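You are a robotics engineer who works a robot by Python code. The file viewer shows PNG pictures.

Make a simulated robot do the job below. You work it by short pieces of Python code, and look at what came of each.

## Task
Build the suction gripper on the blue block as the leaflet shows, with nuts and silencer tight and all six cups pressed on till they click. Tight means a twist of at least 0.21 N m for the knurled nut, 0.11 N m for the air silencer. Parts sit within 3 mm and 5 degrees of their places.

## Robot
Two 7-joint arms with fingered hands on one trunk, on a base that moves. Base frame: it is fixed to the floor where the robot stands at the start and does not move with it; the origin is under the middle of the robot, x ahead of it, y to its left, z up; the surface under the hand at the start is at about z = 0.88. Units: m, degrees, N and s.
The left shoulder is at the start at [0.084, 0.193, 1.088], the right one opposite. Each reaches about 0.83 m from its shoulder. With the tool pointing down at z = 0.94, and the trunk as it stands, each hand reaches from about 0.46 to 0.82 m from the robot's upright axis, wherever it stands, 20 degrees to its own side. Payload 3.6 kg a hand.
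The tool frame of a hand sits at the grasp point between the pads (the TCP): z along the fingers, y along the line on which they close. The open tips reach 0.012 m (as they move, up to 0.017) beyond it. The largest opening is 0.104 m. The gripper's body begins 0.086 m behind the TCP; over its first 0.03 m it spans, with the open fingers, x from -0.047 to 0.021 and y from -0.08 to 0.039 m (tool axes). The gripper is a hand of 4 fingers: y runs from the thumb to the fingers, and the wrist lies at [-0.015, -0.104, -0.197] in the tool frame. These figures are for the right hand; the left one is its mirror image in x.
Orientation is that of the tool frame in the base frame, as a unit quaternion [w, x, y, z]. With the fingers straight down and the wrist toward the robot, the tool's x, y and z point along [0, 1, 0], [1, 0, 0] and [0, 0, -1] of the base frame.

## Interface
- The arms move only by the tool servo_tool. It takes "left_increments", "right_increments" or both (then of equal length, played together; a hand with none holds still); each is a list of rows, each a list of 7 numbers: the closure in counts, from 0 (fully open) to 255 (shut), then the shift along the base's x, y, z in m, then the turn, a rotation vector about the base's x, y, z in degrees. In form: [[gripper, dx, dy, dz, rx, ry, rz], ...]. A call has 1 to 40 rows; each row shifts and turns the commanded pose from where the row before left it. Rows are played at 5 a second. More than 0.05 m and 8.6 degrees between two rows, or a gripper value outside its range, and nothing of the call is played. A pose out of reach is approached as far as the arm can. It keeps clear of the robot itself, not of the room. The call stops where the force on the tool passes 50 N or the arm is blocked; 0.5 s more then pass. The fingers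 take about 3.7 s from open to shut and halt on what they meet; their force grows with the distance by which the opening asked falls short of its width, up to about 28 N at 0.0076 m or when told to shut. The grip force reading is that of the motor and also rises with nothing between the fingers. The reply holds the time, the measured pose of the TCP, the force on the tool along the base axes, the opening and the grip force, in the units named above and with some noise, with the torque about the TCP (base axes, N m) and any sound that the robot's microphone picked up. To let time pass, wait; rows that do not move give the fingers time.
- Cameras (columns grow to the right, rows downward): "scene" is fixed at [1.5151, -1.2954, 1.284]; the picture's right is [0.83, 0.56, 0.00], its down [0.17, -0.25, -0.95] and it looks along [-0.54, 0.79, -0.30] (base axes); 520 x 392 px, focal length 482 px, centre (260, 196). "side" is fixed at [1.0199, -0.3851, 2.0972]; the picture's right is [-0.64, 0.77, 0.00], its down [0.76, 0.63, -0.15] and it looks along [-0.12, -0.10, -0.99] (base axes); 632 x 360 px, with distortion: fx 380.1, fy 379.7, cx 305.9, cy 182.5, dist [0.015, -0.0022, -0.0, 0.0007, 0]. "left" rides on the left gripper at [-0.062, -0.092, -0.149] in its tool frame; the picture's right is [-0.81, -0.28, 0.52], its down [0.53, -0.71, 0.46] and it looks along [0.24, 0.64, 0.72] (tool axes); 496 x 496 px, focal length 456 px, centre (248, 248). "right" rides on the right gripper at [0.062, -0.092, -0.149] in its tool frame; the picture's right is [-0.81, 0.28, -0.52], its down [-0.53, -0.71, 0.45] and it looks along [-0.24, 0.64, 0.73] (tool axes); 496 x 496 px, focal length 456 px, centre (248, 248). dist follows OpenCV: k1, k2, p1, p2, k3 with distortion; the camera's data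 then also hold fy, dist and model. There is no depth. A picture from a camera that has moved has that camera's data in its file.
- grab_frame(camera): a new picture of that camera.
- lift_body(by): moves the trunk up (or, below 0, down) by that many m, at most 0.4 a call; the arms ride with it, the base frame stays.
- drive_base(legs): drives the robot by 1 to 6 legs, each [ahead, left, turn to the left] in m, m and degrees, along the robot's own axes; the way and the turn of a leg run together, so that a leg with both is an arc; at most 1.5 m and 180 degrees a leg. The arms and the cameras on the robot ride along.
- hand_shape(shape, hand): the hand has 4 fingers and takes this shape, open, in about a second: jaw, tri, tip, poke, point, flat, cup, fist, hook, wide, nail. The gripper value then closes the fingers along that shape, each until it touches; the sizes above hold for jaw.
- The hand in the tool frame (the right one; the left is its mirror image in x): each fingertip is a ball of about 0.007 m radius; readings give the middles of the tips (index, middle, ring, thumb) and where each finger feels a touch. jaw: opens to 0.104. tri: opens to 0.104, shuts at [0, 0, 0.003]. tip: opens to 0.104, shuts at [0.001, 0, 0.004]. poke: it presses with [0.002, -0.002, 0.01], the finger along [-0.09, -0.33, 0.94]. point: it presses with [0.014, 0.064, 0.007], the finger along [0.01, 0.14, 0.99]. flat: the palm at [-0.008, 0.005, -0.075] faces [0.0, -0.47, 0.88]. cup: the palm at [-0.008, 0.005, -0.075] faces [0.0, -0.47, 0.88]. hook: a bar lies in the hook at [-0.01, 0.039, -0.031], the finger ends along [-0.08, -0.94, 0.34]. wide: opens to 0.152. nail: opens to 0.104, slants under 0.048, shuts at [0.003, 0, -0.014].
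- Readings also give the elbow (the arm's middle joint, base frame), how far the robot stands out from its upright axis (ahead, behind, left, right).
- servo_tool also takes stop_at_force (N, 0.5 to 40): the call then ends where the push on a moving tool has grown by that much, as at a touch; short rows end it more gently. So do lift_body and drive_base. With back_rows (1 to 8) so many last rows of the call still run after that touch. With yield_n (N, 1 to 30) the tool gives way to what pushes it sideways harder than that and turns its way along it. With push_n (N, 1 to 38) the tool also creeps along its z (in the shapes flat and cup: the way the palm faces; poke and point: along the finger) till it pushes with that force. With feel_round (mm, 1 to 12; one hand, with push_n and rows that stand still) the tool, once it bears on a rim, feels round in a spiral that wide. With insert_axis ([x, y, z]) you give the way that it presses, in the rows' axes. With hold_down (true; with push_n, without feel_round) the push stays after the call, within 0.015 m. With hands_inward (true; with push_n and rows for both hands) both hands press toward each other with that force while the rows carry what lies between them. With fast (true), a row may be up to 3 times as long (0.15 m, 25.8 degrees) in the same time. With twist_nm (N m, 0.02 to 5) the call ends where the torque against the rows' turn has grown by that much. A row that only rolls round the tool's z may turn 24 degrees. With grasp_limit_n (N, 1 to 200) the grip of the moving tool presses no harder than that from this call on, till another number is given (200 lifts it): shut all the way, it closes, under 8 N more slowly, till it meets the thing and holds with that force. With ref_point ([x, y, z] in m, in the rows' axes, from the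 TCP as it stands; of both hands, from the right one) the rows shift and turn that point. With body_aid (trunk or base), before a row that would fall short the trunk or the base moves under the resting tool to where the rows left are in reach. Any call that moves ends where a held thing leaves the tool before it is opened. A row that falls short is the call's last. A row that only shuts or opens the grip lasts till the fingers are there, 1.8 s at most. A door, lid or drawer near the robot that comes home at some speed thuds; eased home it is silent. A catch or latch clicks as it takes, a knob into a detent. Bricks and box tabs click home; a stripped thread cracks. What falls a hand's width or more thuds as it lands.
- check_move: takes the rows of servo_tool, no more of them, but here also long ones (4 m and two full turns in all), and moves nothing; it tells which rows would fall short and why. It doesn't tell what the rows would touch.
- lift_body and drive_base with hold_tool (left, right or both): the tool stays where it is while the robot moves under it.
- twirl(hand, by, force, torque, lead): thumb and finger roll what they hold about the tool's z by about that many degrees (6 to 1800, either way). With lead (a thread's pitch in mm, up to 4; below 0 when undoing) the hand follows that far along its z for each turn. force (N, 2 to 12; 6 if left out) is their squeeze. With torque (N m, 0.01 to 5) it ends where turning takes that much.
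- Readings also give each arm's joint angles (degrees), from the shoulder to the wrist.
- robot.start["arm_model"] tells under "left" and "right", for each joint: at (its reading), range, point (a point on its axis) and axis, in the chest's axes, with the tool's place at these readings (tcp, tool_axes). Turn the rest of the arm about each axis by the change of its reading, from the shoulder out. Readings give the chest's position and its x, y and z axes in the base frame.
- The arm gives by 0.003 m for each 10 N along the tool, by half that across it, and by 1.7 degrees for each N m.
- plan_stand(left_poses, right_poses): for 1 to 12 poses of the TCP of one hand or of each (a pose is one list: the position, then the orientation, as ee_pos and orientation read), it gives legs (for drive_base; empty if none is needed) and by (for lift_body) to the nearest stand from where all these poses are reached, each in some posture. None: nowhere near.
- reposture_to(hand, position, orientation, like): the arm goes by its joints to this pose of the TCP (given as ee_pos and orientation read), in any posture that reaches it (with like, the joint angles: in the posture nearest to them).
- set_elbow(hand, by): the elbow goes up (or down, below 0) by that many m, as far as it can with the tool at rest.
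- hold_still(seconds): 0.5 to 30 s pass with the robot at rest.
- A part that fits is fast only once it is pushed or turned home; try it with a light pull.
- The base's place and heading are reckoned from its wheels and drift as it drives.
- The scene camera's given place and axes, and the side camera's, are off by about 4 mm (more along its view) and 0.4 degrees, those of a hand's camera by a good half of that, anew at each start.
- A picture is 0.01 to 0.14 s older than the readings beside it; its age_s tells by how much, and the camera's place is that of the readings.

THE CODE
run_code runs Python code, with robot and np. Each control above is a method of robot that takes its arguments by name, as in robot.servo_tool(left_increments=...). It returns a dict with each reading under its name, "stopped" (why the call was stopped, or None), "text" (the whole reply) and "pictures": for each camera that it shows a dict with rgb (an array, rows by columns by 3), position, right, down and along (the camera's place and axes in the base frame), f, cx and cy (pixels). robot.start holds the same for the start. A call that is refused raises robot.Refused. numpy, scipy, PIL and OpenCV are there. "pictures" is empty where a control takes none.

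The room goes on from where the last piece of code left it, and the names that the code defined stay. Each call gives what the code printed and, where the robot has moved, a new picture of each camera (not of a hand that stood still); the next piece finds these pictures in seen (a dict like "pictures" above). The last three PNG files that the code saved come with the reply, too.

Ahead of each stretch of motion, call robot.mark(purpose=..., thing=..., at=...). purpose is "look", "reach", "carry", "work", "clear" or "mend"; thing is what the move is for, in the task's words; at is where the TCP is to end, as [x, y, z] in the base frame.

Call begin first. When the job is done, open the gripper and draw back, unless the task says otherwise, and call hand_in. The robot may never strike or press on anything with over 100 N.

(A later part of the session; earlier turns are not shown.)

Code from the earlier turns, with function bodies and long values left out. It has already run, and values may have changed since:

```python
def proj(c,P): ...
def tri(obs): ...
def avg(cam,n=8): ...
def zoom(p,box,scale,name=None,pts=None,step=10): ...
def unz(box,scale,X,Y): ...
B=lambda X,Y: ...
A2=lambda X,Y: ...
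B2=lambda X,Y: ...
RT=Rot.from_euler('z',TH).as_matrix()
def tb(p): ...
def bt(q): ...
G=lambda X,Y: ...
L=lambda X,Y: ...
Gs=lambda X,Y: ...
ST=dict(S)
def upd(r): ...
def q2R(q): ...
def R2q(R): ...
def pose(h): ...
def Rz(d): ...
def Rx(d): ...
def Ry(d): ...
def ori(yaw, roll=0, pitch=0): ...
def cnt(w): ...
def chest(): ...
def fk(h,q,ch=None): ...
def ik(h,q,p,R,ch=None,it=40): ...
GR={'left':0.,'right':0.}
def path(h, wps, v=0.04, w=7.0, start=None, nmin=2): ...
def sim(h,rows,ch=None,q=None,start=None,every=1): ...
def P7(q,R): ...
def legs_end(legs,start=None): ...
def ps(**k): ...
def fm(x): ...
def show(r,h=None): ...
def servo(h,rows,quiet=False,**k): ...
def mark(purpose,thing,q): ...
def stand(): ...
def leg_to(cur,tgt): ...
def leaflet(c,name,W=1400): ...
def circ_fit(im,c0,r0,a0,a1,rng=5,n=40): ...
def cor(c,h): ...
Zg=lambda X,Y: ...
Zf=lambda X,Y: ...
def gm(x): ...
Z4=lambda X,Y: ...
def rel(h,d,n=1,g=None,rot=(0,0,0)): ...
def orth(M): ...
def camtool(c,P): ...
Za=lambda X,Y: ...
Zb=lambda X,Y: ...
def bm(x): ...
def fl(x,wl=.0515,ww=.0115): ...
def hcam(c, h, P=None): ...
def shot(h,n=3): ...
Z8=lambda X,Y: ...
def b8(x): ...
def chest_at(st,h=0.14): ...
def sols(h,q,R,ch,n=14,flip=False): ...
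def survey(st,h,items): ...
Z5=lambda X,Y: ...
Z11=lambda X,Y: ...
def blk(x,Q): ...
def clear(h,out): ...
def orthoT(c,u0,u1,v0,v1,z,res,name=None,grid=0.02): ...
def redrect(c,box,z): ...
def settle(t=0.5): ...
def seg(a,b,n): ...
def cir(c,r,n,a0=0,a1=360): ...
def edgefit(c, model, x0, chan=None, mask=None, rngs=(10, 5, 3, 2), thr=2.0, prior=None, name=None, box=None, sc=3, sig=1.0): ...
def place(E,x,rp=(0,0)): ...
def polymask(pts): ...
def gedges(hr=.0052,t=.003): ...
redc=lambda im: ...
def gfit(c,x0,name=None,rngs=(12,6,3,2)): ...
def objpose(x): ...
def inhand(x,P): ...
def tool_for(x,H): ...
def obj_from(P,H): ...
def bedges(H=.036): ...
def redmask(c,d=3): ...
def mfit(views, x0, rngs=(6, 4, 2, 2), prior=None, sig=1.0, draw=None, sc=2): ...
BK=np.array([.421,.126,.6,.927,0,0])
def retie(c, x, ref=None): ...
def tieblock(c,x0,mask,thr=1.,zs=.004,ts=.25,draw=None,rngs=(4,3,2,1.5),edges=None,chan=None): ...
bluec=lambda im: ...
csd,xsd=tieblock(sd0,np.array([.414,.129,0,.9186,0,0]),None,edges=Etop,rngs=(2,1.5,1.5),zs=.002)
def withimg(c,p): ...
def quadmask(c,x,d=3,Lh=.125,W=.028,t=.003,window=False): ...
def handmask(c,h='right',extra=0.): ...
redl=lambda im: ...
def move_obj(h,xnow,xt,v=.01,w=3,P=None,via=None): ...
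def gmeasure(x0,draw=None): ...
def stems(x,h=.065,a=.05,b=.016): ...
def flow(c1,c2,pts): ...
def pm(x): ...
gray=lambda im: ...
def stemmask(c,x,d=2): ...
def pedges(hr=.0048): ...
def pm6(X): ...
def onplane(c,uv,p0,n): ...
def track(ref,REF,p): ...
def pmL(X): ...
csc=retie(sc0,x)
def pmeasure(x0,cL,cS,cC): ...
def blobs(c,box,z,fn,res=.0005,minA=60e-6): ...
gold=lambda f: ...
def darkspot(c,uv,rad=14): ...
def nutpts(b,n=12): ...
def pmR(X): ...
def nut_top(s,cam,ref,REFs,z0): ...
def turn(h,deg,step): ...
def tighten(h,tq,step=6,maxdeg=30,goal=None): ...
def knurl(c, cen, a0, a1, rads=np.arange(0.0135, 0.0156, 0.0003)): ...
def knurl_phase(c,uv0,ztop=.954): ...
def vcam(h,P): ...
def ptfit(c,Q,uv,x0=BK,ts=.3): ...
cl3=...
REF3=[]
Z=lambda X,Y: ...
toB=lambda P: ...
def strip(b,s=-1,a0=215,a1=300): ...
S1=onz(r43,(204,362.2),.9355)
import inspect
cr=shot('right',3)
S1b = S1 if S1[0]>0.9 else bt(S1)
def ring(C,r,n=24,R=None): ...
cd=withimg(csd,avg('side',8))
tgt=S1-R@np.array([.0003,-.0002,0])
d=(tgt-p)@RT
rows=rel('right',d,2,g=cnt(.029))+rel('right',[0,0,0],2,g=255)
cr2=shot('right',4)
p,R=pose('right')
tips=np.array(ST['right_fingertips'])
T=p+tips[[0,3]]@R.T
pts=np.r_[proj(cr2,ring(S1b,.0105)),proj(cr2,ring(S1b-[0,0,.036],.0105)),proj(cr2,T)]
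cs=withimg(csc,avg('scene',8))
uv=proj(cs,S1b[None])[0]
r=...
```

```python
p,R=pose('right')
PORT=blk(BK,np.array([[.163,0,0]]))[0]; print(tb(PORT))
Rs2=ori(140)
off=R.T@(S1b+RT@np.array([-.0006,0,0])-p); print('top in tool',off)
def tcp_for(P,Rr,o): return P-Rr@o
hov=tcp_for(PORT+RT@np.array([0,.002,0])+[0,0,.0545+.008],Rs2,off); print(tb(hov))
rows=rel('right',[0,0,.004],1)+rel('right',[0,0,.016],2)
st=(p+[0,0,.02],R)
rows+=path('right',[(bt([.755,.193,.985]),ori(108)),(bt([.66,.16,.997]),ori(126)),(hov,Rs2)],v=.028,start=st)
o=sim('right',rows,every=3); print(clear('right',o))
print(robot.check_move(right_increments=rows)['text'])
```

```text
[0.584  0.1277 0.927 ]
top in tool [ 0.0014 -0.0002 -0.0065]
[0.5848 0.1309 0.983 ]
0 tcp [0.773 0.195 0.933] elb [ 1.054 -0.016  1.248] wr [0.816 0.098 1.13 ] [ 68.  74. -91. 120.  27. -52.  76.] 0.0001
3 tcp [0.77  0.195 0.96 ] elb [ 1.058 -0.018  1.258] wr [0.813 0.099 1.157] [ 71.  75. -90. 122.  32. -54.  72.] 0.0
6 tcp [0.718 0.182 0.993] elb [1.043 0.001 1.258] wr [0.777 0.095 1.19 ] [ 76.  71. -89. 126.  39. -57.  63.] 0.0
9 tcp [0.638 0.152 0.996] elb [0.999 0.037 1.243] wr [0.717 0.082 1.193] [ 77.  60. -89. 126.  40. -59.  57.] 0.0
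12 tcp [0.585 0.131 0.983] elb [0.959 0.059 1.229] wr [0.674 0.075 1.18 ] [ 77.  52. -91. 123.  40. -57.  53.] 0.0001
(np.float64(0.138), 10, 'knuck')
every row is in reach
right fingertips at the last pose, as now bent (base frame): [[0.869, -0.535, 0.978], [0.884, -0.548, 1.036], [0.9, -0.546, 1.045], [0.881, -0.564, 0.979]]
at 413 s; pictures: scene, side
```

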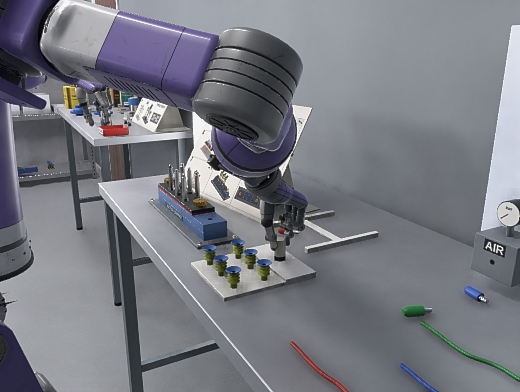

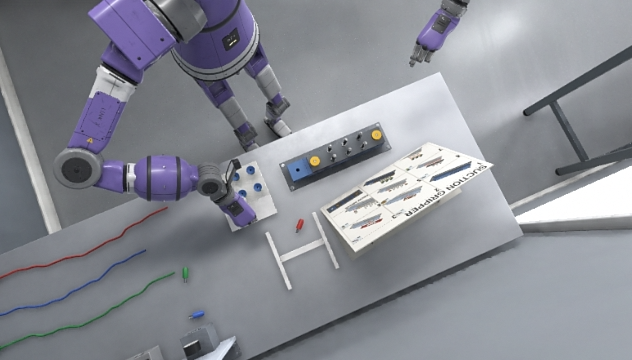

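```python
mark('carry','air silencer',hov)
r=servo('right',rows[:3],quiet=True); print(r['right_force'],r['right_width'],r['stopped'])
if not r['stopped'] and abs(r['right_force'][2])<2.0 and r['right_width']>.014:
    r=servo('right',rows[3:])
    cr2=shot('right',4); p,R=pose('right')
    cl=track(cl3,REF3,avg('left',6)); cs=withimg(csc,avg('scene',10))
    top=p+R@off
    ax=np.array([top,top+R[:,2]*.036,top+R[:,2]*.0435,top+R[:,2]*.0545])
    zoom(cr2,(130,270,290,430),6,'r.png',pts=np.r_[proj(cr2,ax),proj(cr2,ring(PORT,.0058,12))])
    uv=proj(cl,PORT[None])[0]; zoom(cl,(uv[0]-40,uv[1]-70,uv[0]+40,uv[1]+20),10,'l.png',pts=np.r_[proj(cl,ax),proj(cl,PORT[None])])
    uv=proj(cs,PORT[None])[0]; zoom(cs,(uv[0]-30,uv[1]-45,uv[0]+30,uv[1]+15),14,'sc.png',pts=np.r_[proj(cs,ax),proj(cs,PORT[None])])
```

```text
[0.1, 0.4, 0.3] 0.0169 None
t 416.3 stopped None
right tcp [0.5848 0.1321 0.9802] y [-0.764  0.645 -0.002] z [ 0.003 -0.    -1.   ] F [ 1.  -0.4 -0.7] T [-0.02  0.01  0.03] w 0.0169 gf 7.2
  q [78.3, 51.5, -92.6, 122.5, 40.0, -56.3, 53.6] elb [0.959 0.063 1.231] tips [[0.0009, 0.015, 0.0038], [-0.0086, -0.001, -0.0591], [-0.0255, -0.004, -0.0657], [0.0004, -0.0173, 0.0035]]
   {'right_touch': [[0.0006, 0.0105, 0.0042], None, None, [0.003, -0.0119, 0.0026]], "right joints allow a turn about the tool's z of": [120.0, -210.0], 'trunk travel left (down, up)': [-0.53, 0.006], 'robot x, y, heading': [0.7327, -0.9382, 83.0], 'stands out': [0.46, 0.26, 0.58, 0.482], 'chest position': [0.7318, -0.9497, 1.3103], 'stops so far': 1}
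  track [-0.      0.0001 -0.     -0.0001  0.0002 -0.0002] 0.018
at 416 s; pictures: scene, right, side, r.png, l.png, sc.png
```

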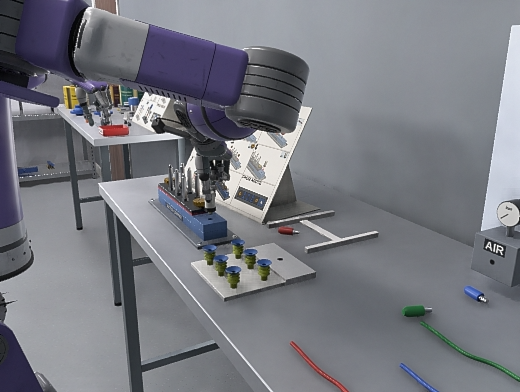

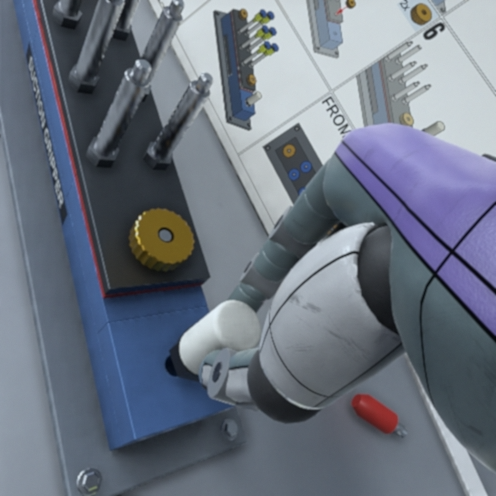

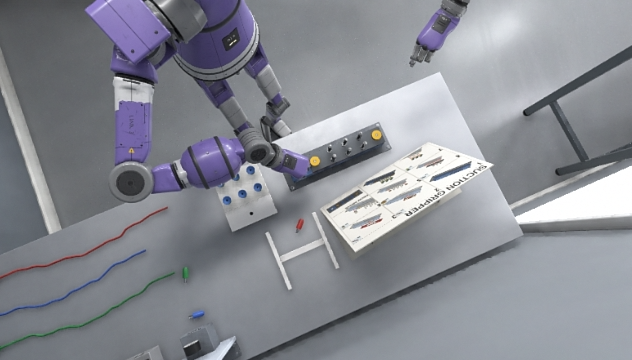

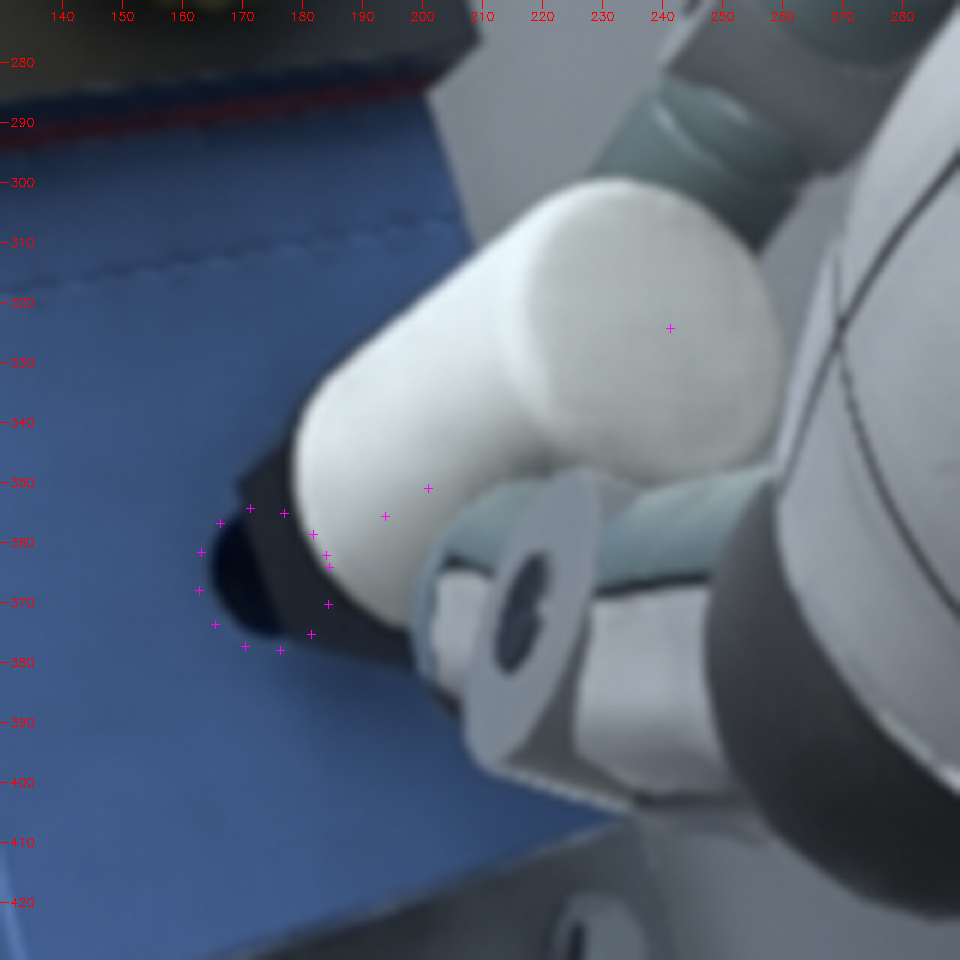

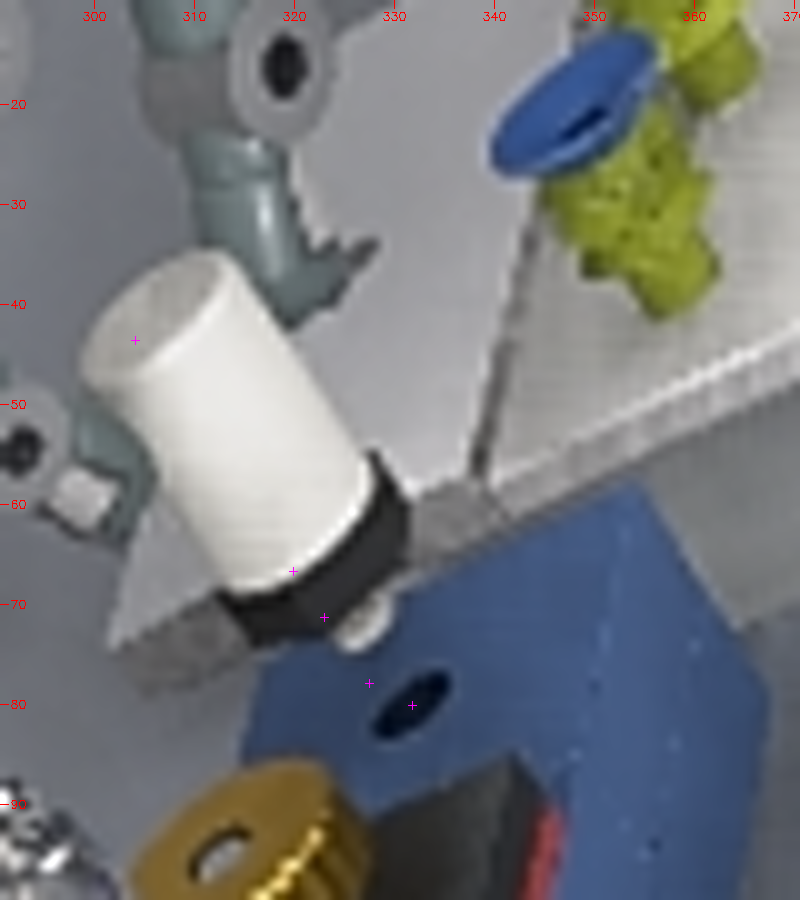

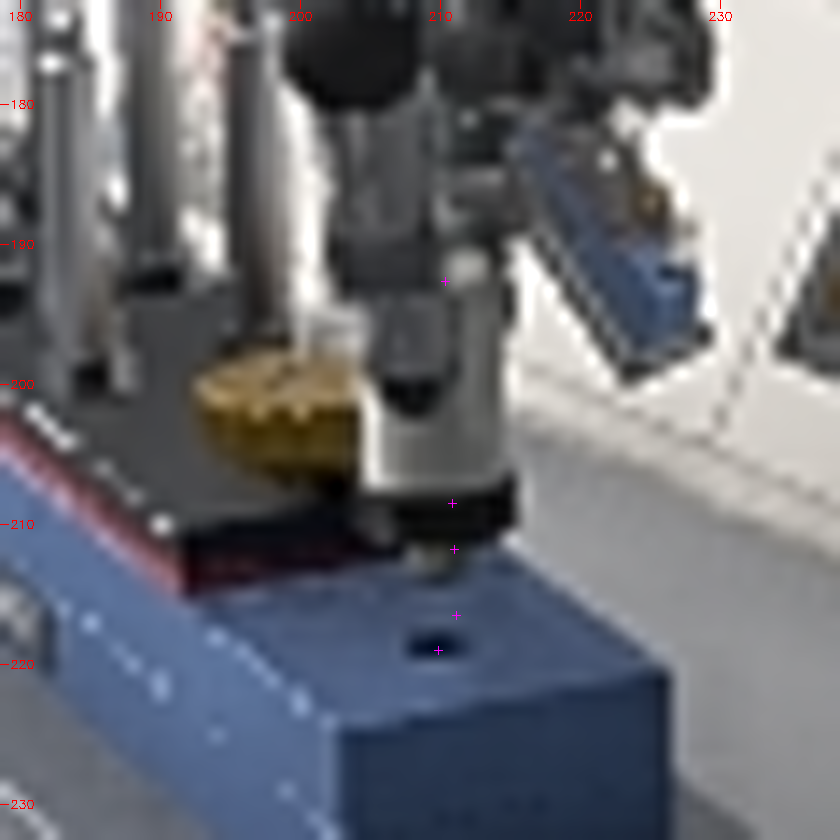

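```python
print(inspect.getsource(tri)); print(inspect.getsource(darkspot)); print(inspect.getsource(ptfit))
def shiftcam(c,P,uv):
    # turn the camera slightly so that P projects to uv
    d=dict(c); e=np.array(uv)-proj(c,P[None])[0]; d['cx']=c['cx']+e[0]; d['cy']=c['cy']+e[1]; print('  shift px',e.round(2)); return d
cl_=shiftcam(cl,PORT,darkspot(cl,proj(cl,PORT[None])[0],6)[:2]); cs_=shiftcam(cs,PORT,darkspot(cs,proj(cs,PORT[None])[0],4)[:2]); cr_=shiftcam(cr2,PORT,(174.0,365.2))
for nm,obs in [('top',[(cl_,(305.5,41.3)),(cr_,(237.3,325))]),('wb',[(cl_,(320,61.5)),(cr_,(199.5,351)),(cs_,(209.8,206))]),('nip',[(cl_,(326.6,71.4)),(cs_,(209.8,212.8))])]:
    o=tri(obs); print(nm,o, (np.array(o[0] if isinstance(o,tuple) else o)-PORT)@RT)
```

```text
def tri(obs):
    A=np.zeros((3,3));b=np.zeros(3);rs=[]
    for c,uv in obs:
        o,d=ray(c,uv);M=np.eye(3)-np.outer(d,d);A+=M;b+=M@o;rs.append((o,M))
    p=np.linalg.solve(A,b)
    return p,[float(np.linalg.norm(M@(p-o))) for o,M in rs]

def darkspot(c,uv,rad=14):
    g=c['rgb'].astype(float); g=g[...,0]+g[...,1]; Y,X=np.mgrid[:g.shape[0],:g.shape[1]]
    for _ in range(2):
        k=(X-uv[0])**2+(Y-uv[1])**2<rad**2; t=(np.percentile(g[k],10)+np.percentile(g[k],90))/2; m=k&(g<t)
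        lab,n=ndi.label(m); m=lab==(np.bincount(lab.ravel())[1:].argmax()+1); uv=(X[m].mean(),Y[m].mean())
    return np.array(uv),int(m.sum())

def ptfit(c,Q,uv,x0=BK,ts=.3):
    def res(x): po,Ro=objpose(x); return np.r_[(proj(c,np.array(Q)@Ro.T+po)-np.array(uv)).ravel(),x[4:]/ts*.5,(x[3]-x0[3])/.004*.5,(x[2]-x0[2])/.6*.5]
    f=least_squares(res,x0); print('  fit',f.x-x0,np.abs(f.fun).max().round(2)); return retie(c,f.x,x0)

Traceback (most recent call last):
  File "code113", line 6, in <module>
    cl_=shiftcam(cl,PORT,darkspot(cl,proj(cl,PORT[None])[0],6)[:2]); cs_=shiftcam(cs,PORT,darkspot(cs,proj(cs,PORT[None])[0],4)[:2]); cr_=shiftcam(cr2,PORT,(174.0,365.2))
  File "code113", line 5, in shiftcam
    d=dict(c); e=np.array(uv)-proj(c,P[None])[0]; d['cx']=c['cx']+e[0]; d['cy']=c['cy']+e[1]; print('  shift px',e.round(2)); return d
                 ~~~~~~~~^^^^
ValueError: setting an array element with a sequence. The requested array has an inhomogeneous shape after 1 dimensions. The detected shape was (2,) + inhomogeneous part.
at 416 s; pictures: none, as the robot has not moved
```

```python
cl_=shiftcam(cl,PORT,(331.8,80.1)); cs_=shiftcam(cs,PORT,(209.6,218.7)); cr_=shiftcam(cr2,PORT,(174.0,365.2))
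print(proj(cr_,PORT[None]),proj(cs_,PORT[None]))
for nm,obs in [('top',[(cl_,(305.5,41.3)),(cr_,(237.3,325))]),('wb',[(cl_,(320,61.5)),(cr_,(199.5,351)),(cs_,(209.8,206))]),('wb2',[(cl_,(320,61.5)),(cs_,(209.8,206))]),('nip',[(cl_,(326.6,71.4)),(cs_,(209.8,212.8))])]:
    o=tri(obs); print(nm,np.round(o[1],4), (o[0]-PORT)@RT)
print(tb(cl['position']),tb(cs['position']),tb(cr2['position']))
```

```text
shift px [0.08 0.08]
  shift px [-0.23 -0.24]
  shift px [ 0.22 -0.77]
[[174.  365.2]] [[209.6 218.7]]
top [0.0001 0.0001] [0.0005 0.0002 0.0611]
wb [0.0001 0.0009 0.0009] [ 0.0015 -0.      0.0292]
wb2 [0.0004 0.0004] [0.0019 0.0004 0.0293]
nip [0.0004 0.0004] [0.0013 0.0002 0.0136]
[ 0.0956 -0.1308  1.2138] [ 1.5057 -0.2387  1.2939] [0.6179 0.026  1.1326]
at 416 s; pictures: none, as the robot has not moved
```

```python
p,R=pose('right'); z0=p[2]
mark('carry','air silencer',p+RT@np.array([-.001,-.0002,-.016]))
rows=rel('right',[-.001,-.0002,-.008],2)+rel('right',[0,0,-.015],10)
r=servo('right',rows,stop_at_force=2.5)
def look3(P,n=6):
    global cl,cs,cr2
    cr2=shot('right',3); cl=track(cl3,REF3,avg('left',n)); cs=withimg(csc,avg('scene',n+4))
    uv=proj(cr2,P[None])[0]; zoom(cr2,(uv[0]-50,uv[1]-90,uv[0]+110,uv[1]+70),5,'r.png',pts=proj(cr2,P[None]))
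    ax=np.array([P+[0,0,h] for h in (0,.01,.02,.03,.04)])
    uv=proj(cl,P[None])[0]; zoom(cl,(uv[0]-50,uv[1]-60,uv[0]+30,uv[1]+20),10,'l.png',pts=proj(cl,ax))
    uv=proj(cs,P[None])[0]; zoom(cs,(uv[0]-30,uv[1]-40,uv[0]+30,uv[1]+15),14,'sc.png',pts=proj(cs,ax))
look3(PORT); print(pose('right')[0][2]-z0)
```

```text
t 418.8 stopped stopped in row 10 (right hand): the force on the tool changed by as much as was asked; the commanded pose now lies on the row's line, as far along as the tool got
right tcp [0.5843 0.131  0.9662] y [-0.763  0.647 -0.   ] z [ 0.002  0.001 -1.   ] F [-0.  -0.4  0.4] T [-0.02  0.07  0.02] w 0.017 gf 7.6
  q [76.1, 50.9, -92.9, 121.0, 37.5, -55.0, 54.1] elb [0.955 0.058 1.223] tips [[0.0009, 0.015, 0.0038], [-0.0086, -0.001, -0.0591], [-0.0255, -0.004, -0.0657], [-0.0002, -0.0158, 0.0028]]
   {'right_touch': [[0.0006, 0.0104, 0.0044], None, None, [0.0016, -0.0115, 0.0033]], "right joints allow a turn about the tool's z of": [120.0, -210.0], 'trunk travel left (down, up)': [-0.53, 0.006], 'robot x, y, heading': [0.7327, -0.9382, 83.0], 'stands out': [0.459, 0.26, 0.58, 0.48], 'chest position': [0.7319, -0.9499, 1.3103], 'stops so far': 1, 'stopped in row 10 (right hand)': "the force on the tool changed by as much as was asked; the commanded pose now lies on the row's line, as far along as the tool got"}
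  track [ 0.0002 -0.0003 -0.0003 -0.0002 -0.0003  0.0001] 0.045
-0.014000000000000012
at 419 s; pictures: scene, right, side, r.png, l.png, sc.png
```

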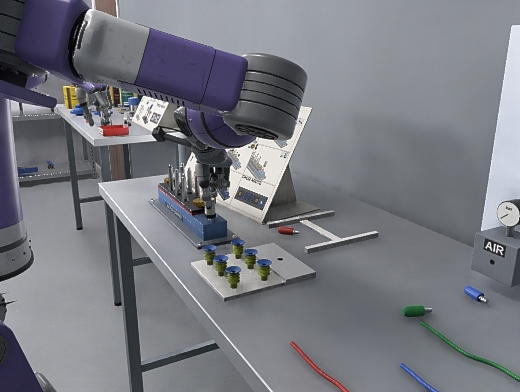

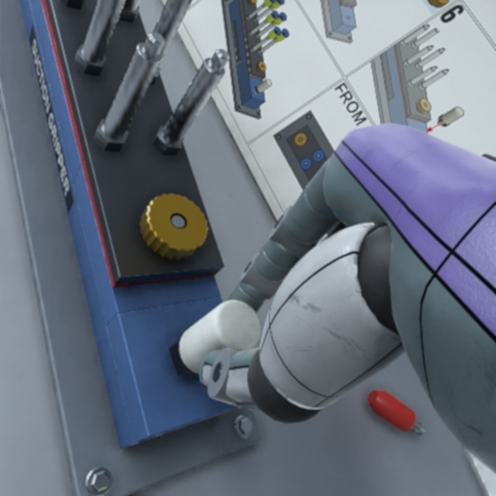

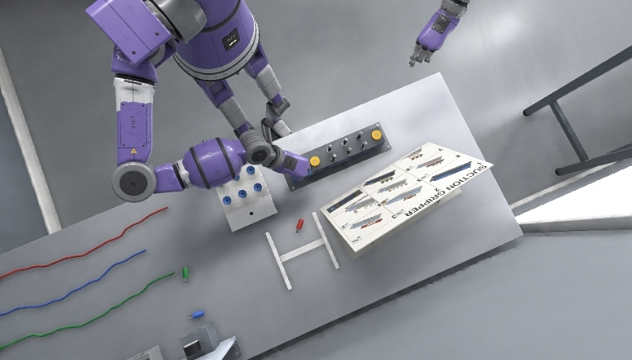

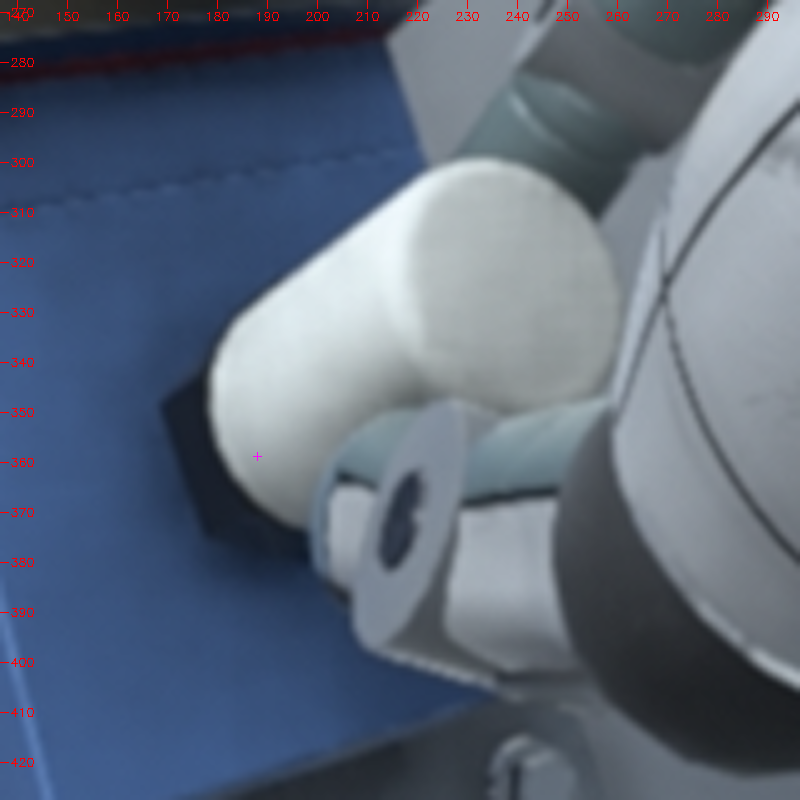

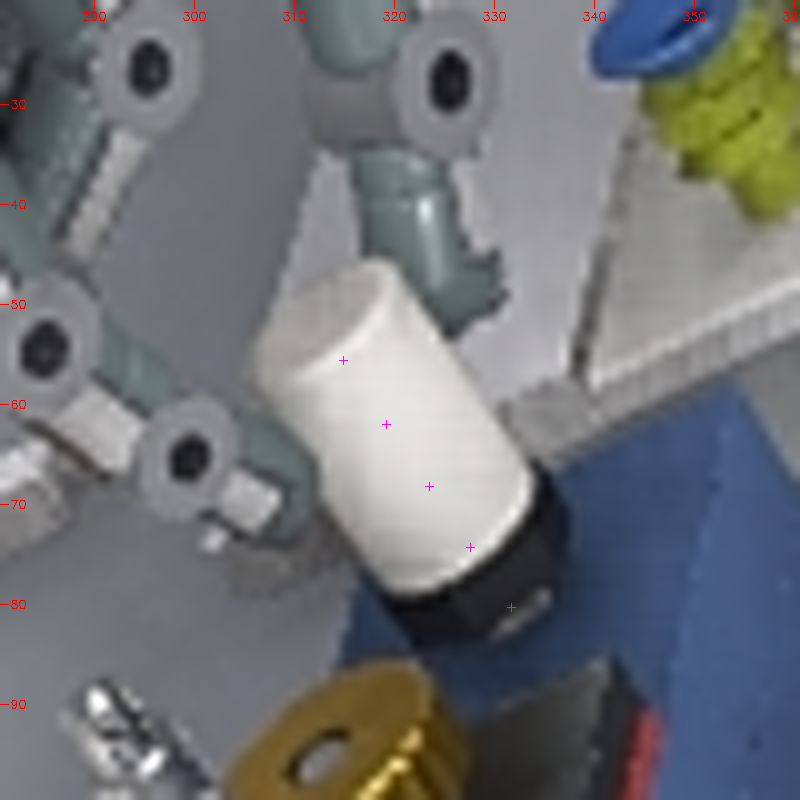

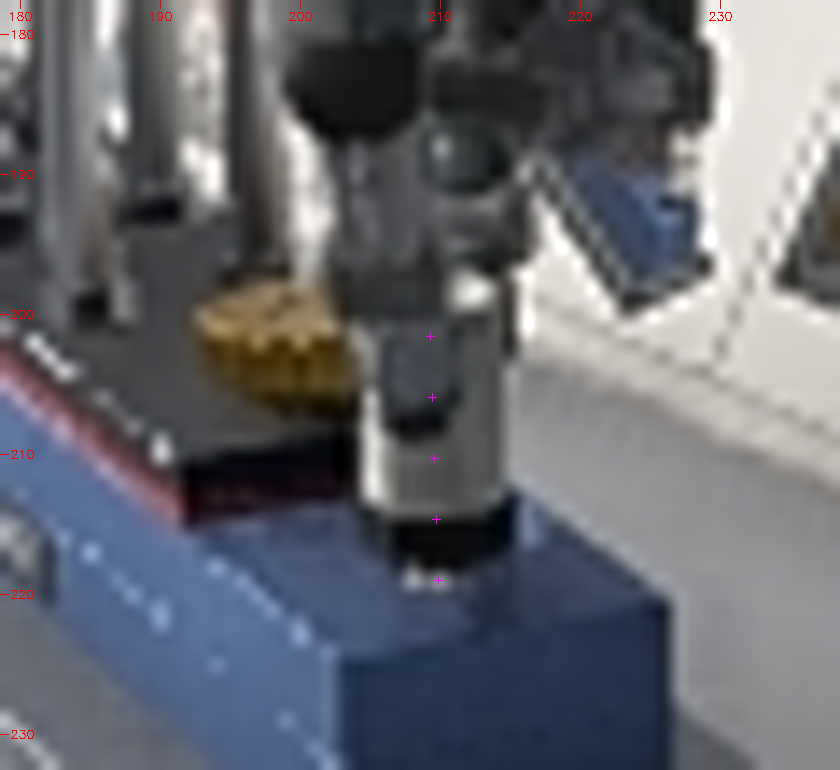

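```python
p,R=pose('right')
rows=rel('right',[0,0,0],3)+turn('right',-60,5)
o=sim('right',rows,every=5); print(clear('right',o)); print(robot.check_move(right_increments=rows)['text'])
mark('work','air silencer',p-[0,0,.002])
axo=R@np.array([.002,-.0004,0])
r=servo('right',rows,push_n=3,ref_point=[float(a) for a in axo])
look3(PORT); print(pose('right')[0][2]-z0)
```

```text
0 tcp [0.584 0.131 0.966] elb [0.956 0.058 1.223] wr [0.673 0.075 1.163] [ 76.  51. -93. 121.  38. -55.  54.] 0.0
5 tcp [0.584 0.131 0.966] elb [0.942 0.061 1.208] wr [0.656 0.054 1.164] [ 73.  48. -90. 123.  30. -68.  71.] 0.0
10 tcp [0.584 0.131 0.966] elb [0.903 0.067 1.184] wr [0.616 0.031 1.164] [ 70.  40. -87. 122.  26. -90.  93.] 0.0
14 tcp [0.584 0.131 0.966] elb [0.867 0.067 1.166] wr [0.58  0.026 1.164] [  67.   32.  -84.  118.   27. -106.  108.] 0.0
(np.float64(0.129), 6, 'knuck')
every row is in reach
right fingertips at the last pose, as now bent (base frame): [[0.882, -0.536, 0.961], [0.879, -0.555, 1.024], [0.891, -0.567, 1.031], [0.864, -0.562, 0.962]]
t 422.2 stopped None
right tcp [0.5844 0.1296 0.9638] y [ 0.17   0.986 -0.003] z [-0.002 -0.002 -1.   ] F [-0.5  0.3  3.4] T [-0.    0.03  0.01] w 0.0174 gf 8.1
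  q [64.8, 32.7, -81.7, 118.6, 25.0, -106.2, 105.8] elb [0.869 0.061 1.158] tips [[0.0009, 0.015, 0.0038], [-0.0086, -0.001, -0.0591], [-0.0255, -0.004, -0.0657], [-0.0002, -0.0158, 0.0028]]
   {'right_touch': [[0.0007, 0.0103, 0.0039], None, None, [0.0008, -0.0112, 0.0029]], "right joints allow a turn about the tool's z of": [60.0, -270.0], 'trunk travel left (down, up)': [-0.53, 0.006], 'robot x, y, heading': [0.7326, -0.9382, 83.0], 'stands out': [0.459, 0.26, 0.58, 0.4], 'chest position': [0.7316, -0.9499, 1.3103], 'stops so far': 1}
  track [-0.0002 -0.0001 -0.     -0.0003  0.0002 -0.0002] 0.031
-0.01639999999999997
at 422 s; pictures: scene, right, side, r.png, l.png, sc.png
```

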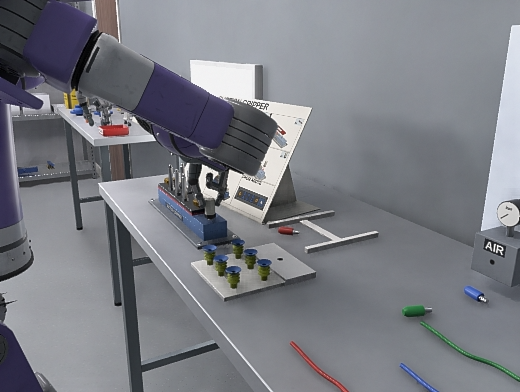

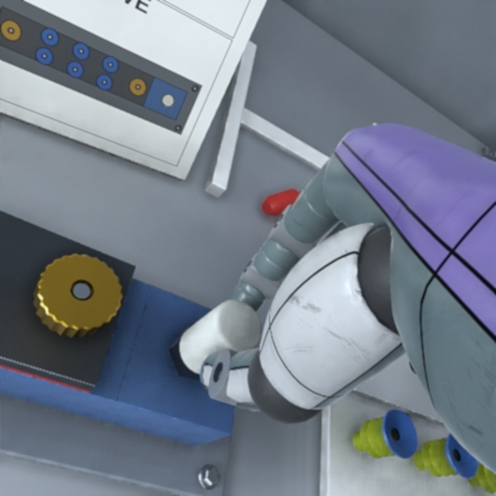

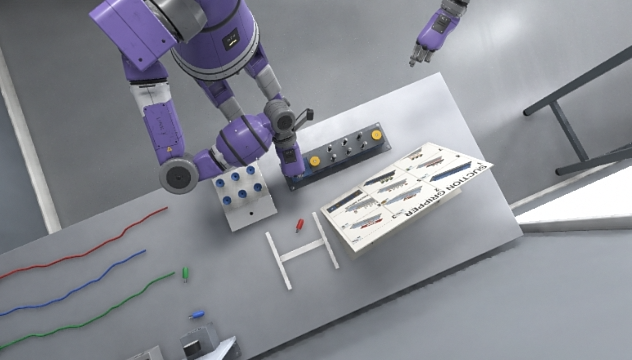

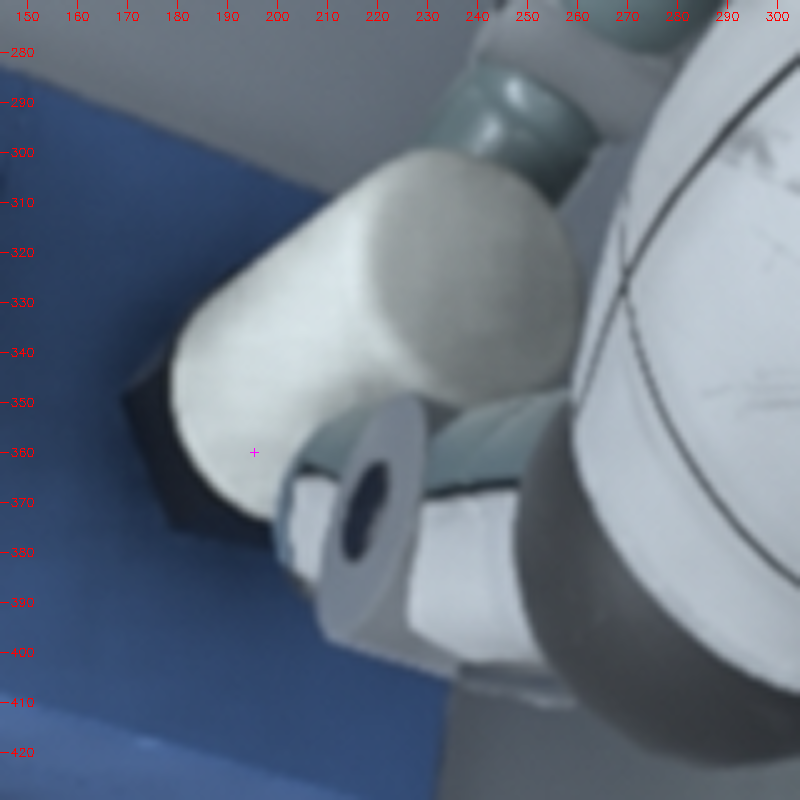

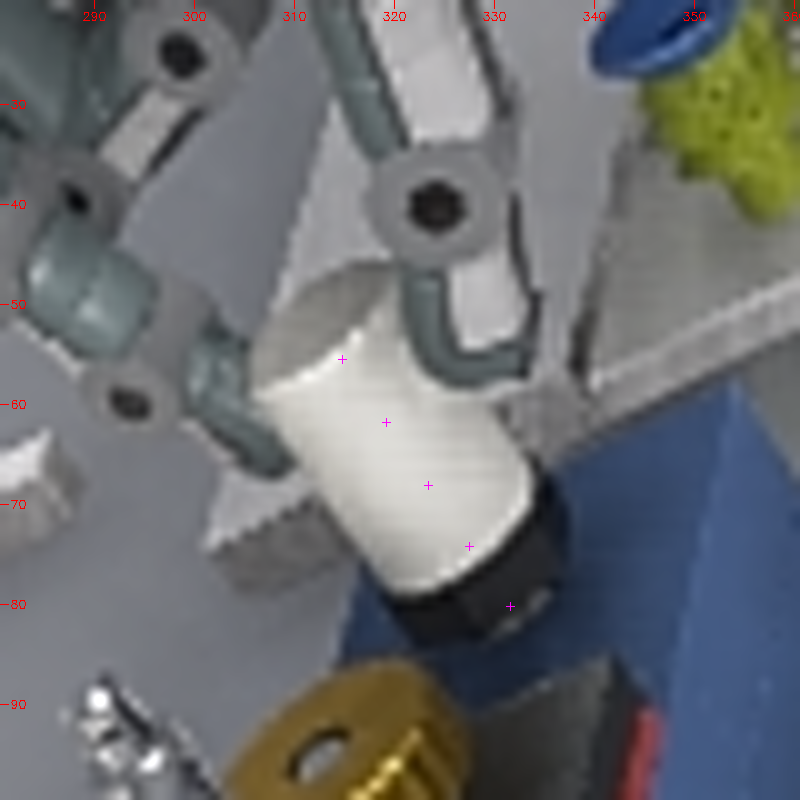

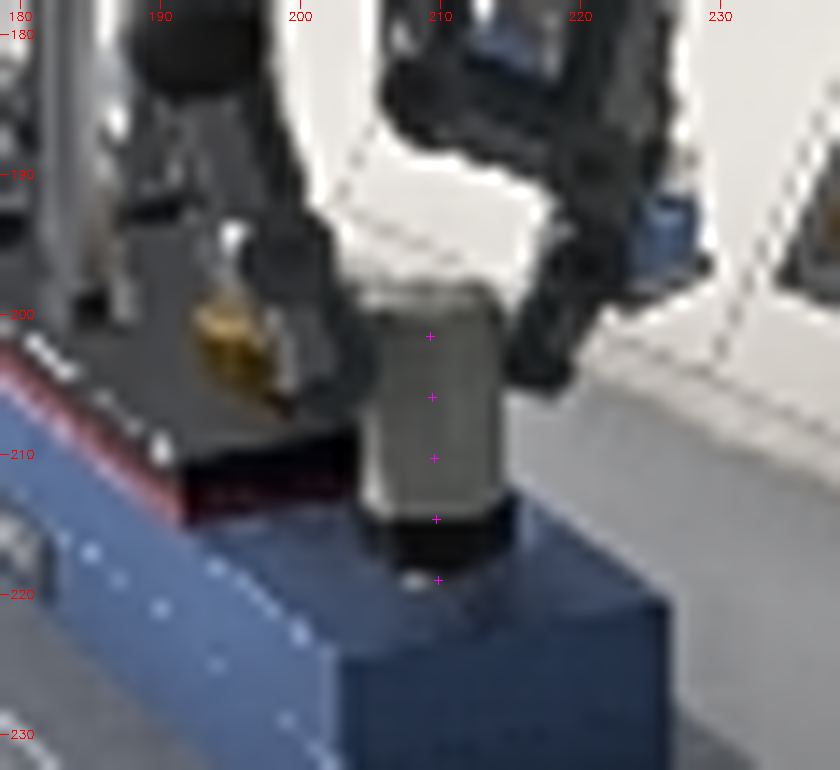

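```python
p,R=pose('right'); mark('work','air silencer',p+[0,0,.002])
r=servo('right',rel('right',[0,0,.0022],3)+rel('right',[0,0,0],3))
cl_prev=cl; cs_prev=cs
look3(PORT); print(pose('right')[0][2]-z0)
```

```text
t 423.4 stopped None
right tcp [0.5844 0.1296 0.9641] y [ 0.17   0.986 -0.003] z [-0.002 -0.002 -1.   ] F [-0.6  0.8  0.3] T [0.01 0.03 0.02] w 0.0175 gf 7.8
  q [64.8, 32.6, -81.6, 118.6, 25.0, -106.3, 105.8] elb [0.869 0.061 1.158] tips [[0.0009, 0.015, 0.0038], [-0.0086, -0.001, -0.0591], [-0.0255, -0.004, -0.0657], [0.0001, -0.0168, 0.0032]]
   {'left_mean force': [-0.31, 0.44, 0.12], 'right_mean force': [-0.15, -0.07, 0.63], 'right_touch': [[0.0004, 0.0104, 0.0037], None, None, [0.002, -0.011, 0.0033]], "right joints allow a turn about the tool's z of": [60.0, -270.0], 'trunk travel left (down, up)': [-0.53, 0.006], 'robot x, y, heading': [0.7327, -0.9382, 83.0], 'stands out': [0.459, 0.26, 0.58, 0.4], 'chest position': [0.7318, -0.9498, 1.3103], 'stops so far': 1}
  track [-0.     -0.0001 -0.0001 -0.0002 -0.0003 -0.0002] 0.029
-0.016100000000000003
at 423 s; pictures: scene, side, r.png, l.png, sc.png
```

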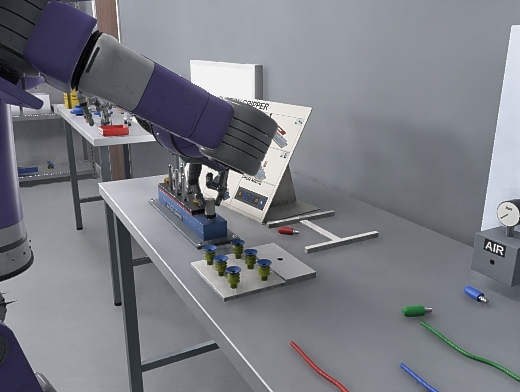

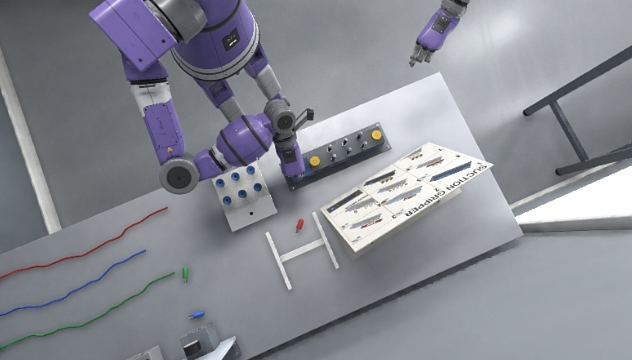

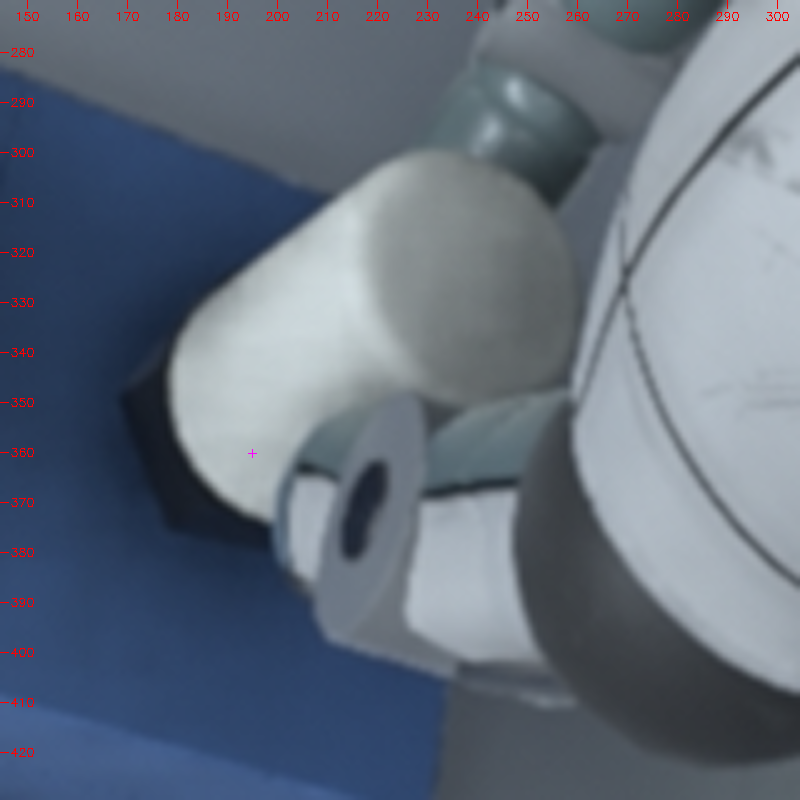

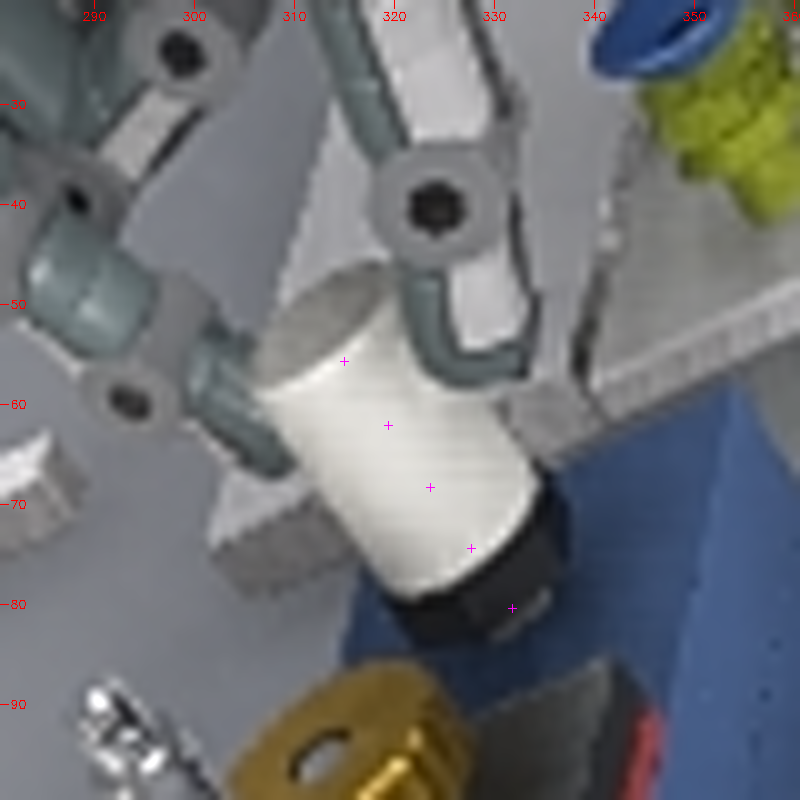

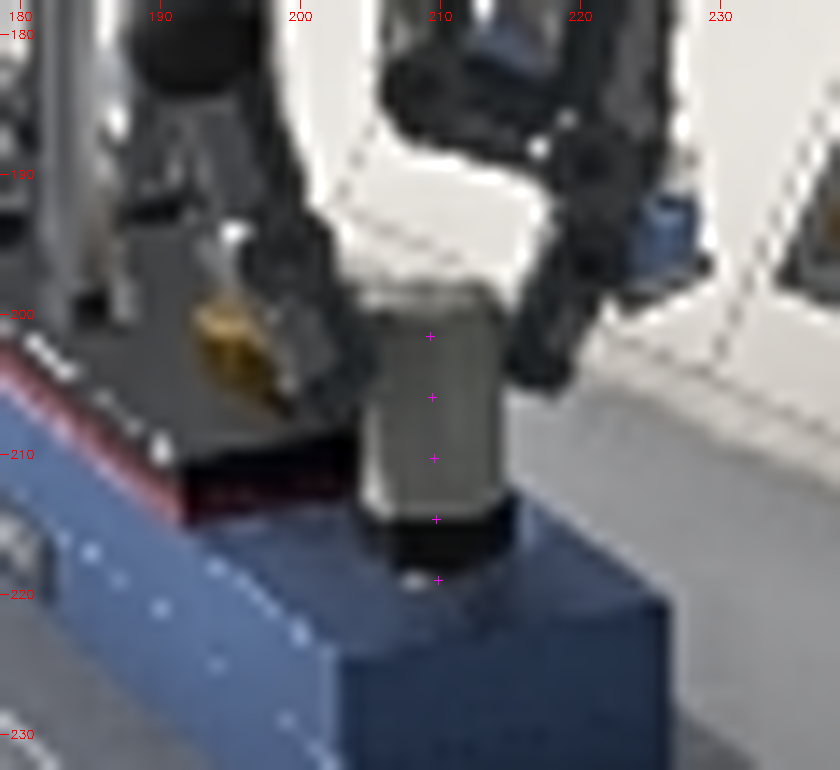

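```python
r=servo('right',rel('right',[0,0,.0016],2)+rel('right',[0,0,0],3))
```

```text
t 424.5 stopped None
right tcp [0.5853 0.1295 0.9649] y [ 0.17   0.986 -0.002] z [ 0.    -0.002 -1.   ] F [ 2.4 -0.8 -5.2] T [-0.01 -0.02  0.05] w 0.0172 gf 7.3
  q [64.9, 32.5, -81.5, 118.5, 25.2, -106.5, 105.7] elb [0.869 0.062 1.159] tips [[0.0009, 0.015, 0.0038], [-0.0086, -0.001, -0.0591], [-0.0255, -0.004, -0.0657], [0.0013, -0.0167, 0.003]]
   {'left_mean force': [0.1, -0.13, 0.19], 'right_mean force': [1.06, -1.4, -4.79], 'right_touch': [[0.0013, 0.0103, 0.0035], None, None, [0.0021, -0.0122, 0.0031]], "right joints allow a turn about the tool's z of": [60.0, -270.0], 'trunk travel left (down, up)': [-0.53, 0.006], 'robot x, y, heading': [0.7327, -0.9382, 82.9], 'stands out': [0.459, 0.26, 0.58, 0.399], 'chest position': [0.7322, -0.9498, 1.3103], 'stops so far': 1}
at 425 s; pictures: scene, side
```

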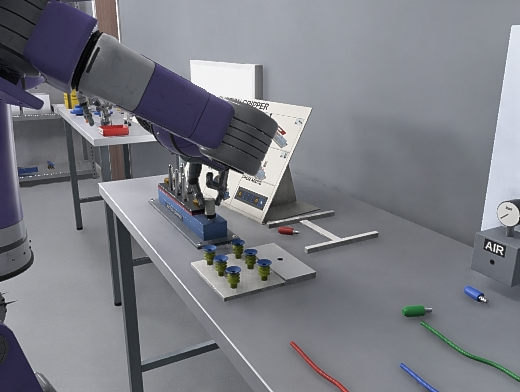

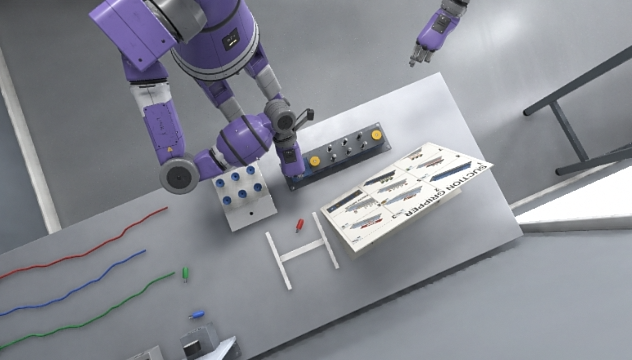

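```python
tg=bt([.5830,.1300,.9625]); mark('work','air silencer',tg)
rows=rel('right',[-.0005,0,-.0014],1,g=cnt(.031))
p,R=pose('right'); GR['right']=cnt(.031)
rows+=path('right',[(tg,ori(130))],w=7.5,start=(bt([.5843,.1296,.9641]),R))
r=servo('right',rows)
look3(PORT)
p,R=pose('right')
top=tri([(cl,(313.0,52.3)),(cs,(209.3,198.8))]); print(tb(top[0]))
T=p+np.array(ST['right_fingertips'])[[0,3]]@R.T
c0=p+R@np.array([.0005,-.0003,0]); c0[2]=.927+.046
zoom(cr2,(150,250,300,400),6,'r.png',pts=np.r_[proj(cr2,ring(c0,.0105)),proj(cr2,ring(c0-[0,0,.033],.0105))])
```

```text
t 426.9 stopped None
right tcp [0.5839 0.1306 0.9647] y [-0.639  0.769  0.   ] z [ 0.  0. -1.] F [-0.5 -0.  -0.2] T [-0.01  0.02  0.  ] w 0.0323 gf 0.1
  q [70.2, 48.8, -87.3, 122.8, 31.4, -65.1, 63.7] elb [0.946 0.055 1.2  ] tips [[0.0008, 0.0218, 0.0041], [-0.0075, -0.0043, -0.0473], [-0.0246, -0.0064, -0.0562], [-0.0005, -0.0231, 0.0033]]
   {"right joints allow a turn about the tool's z of": [110.0, -220.0], 'trunk travel left (down, up)': [-0.53, 0.006], 'robot x, y, heading': [0.7326, -0.9382, 83.0], 'stands out': [0.46, 0.26, 0.58, 0.471], 'chest position': [0.7319, -0.9497, 1.3103], 'stops so far': 1}
  track [ 0.0001 -0.0001 -0.0001 -0.0003  0.      0.    ] 0.029
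[0.5837 0.1277 0.9724]
at 427 s; pictures: scene, right, side, l.png, sc.png, r.png
```

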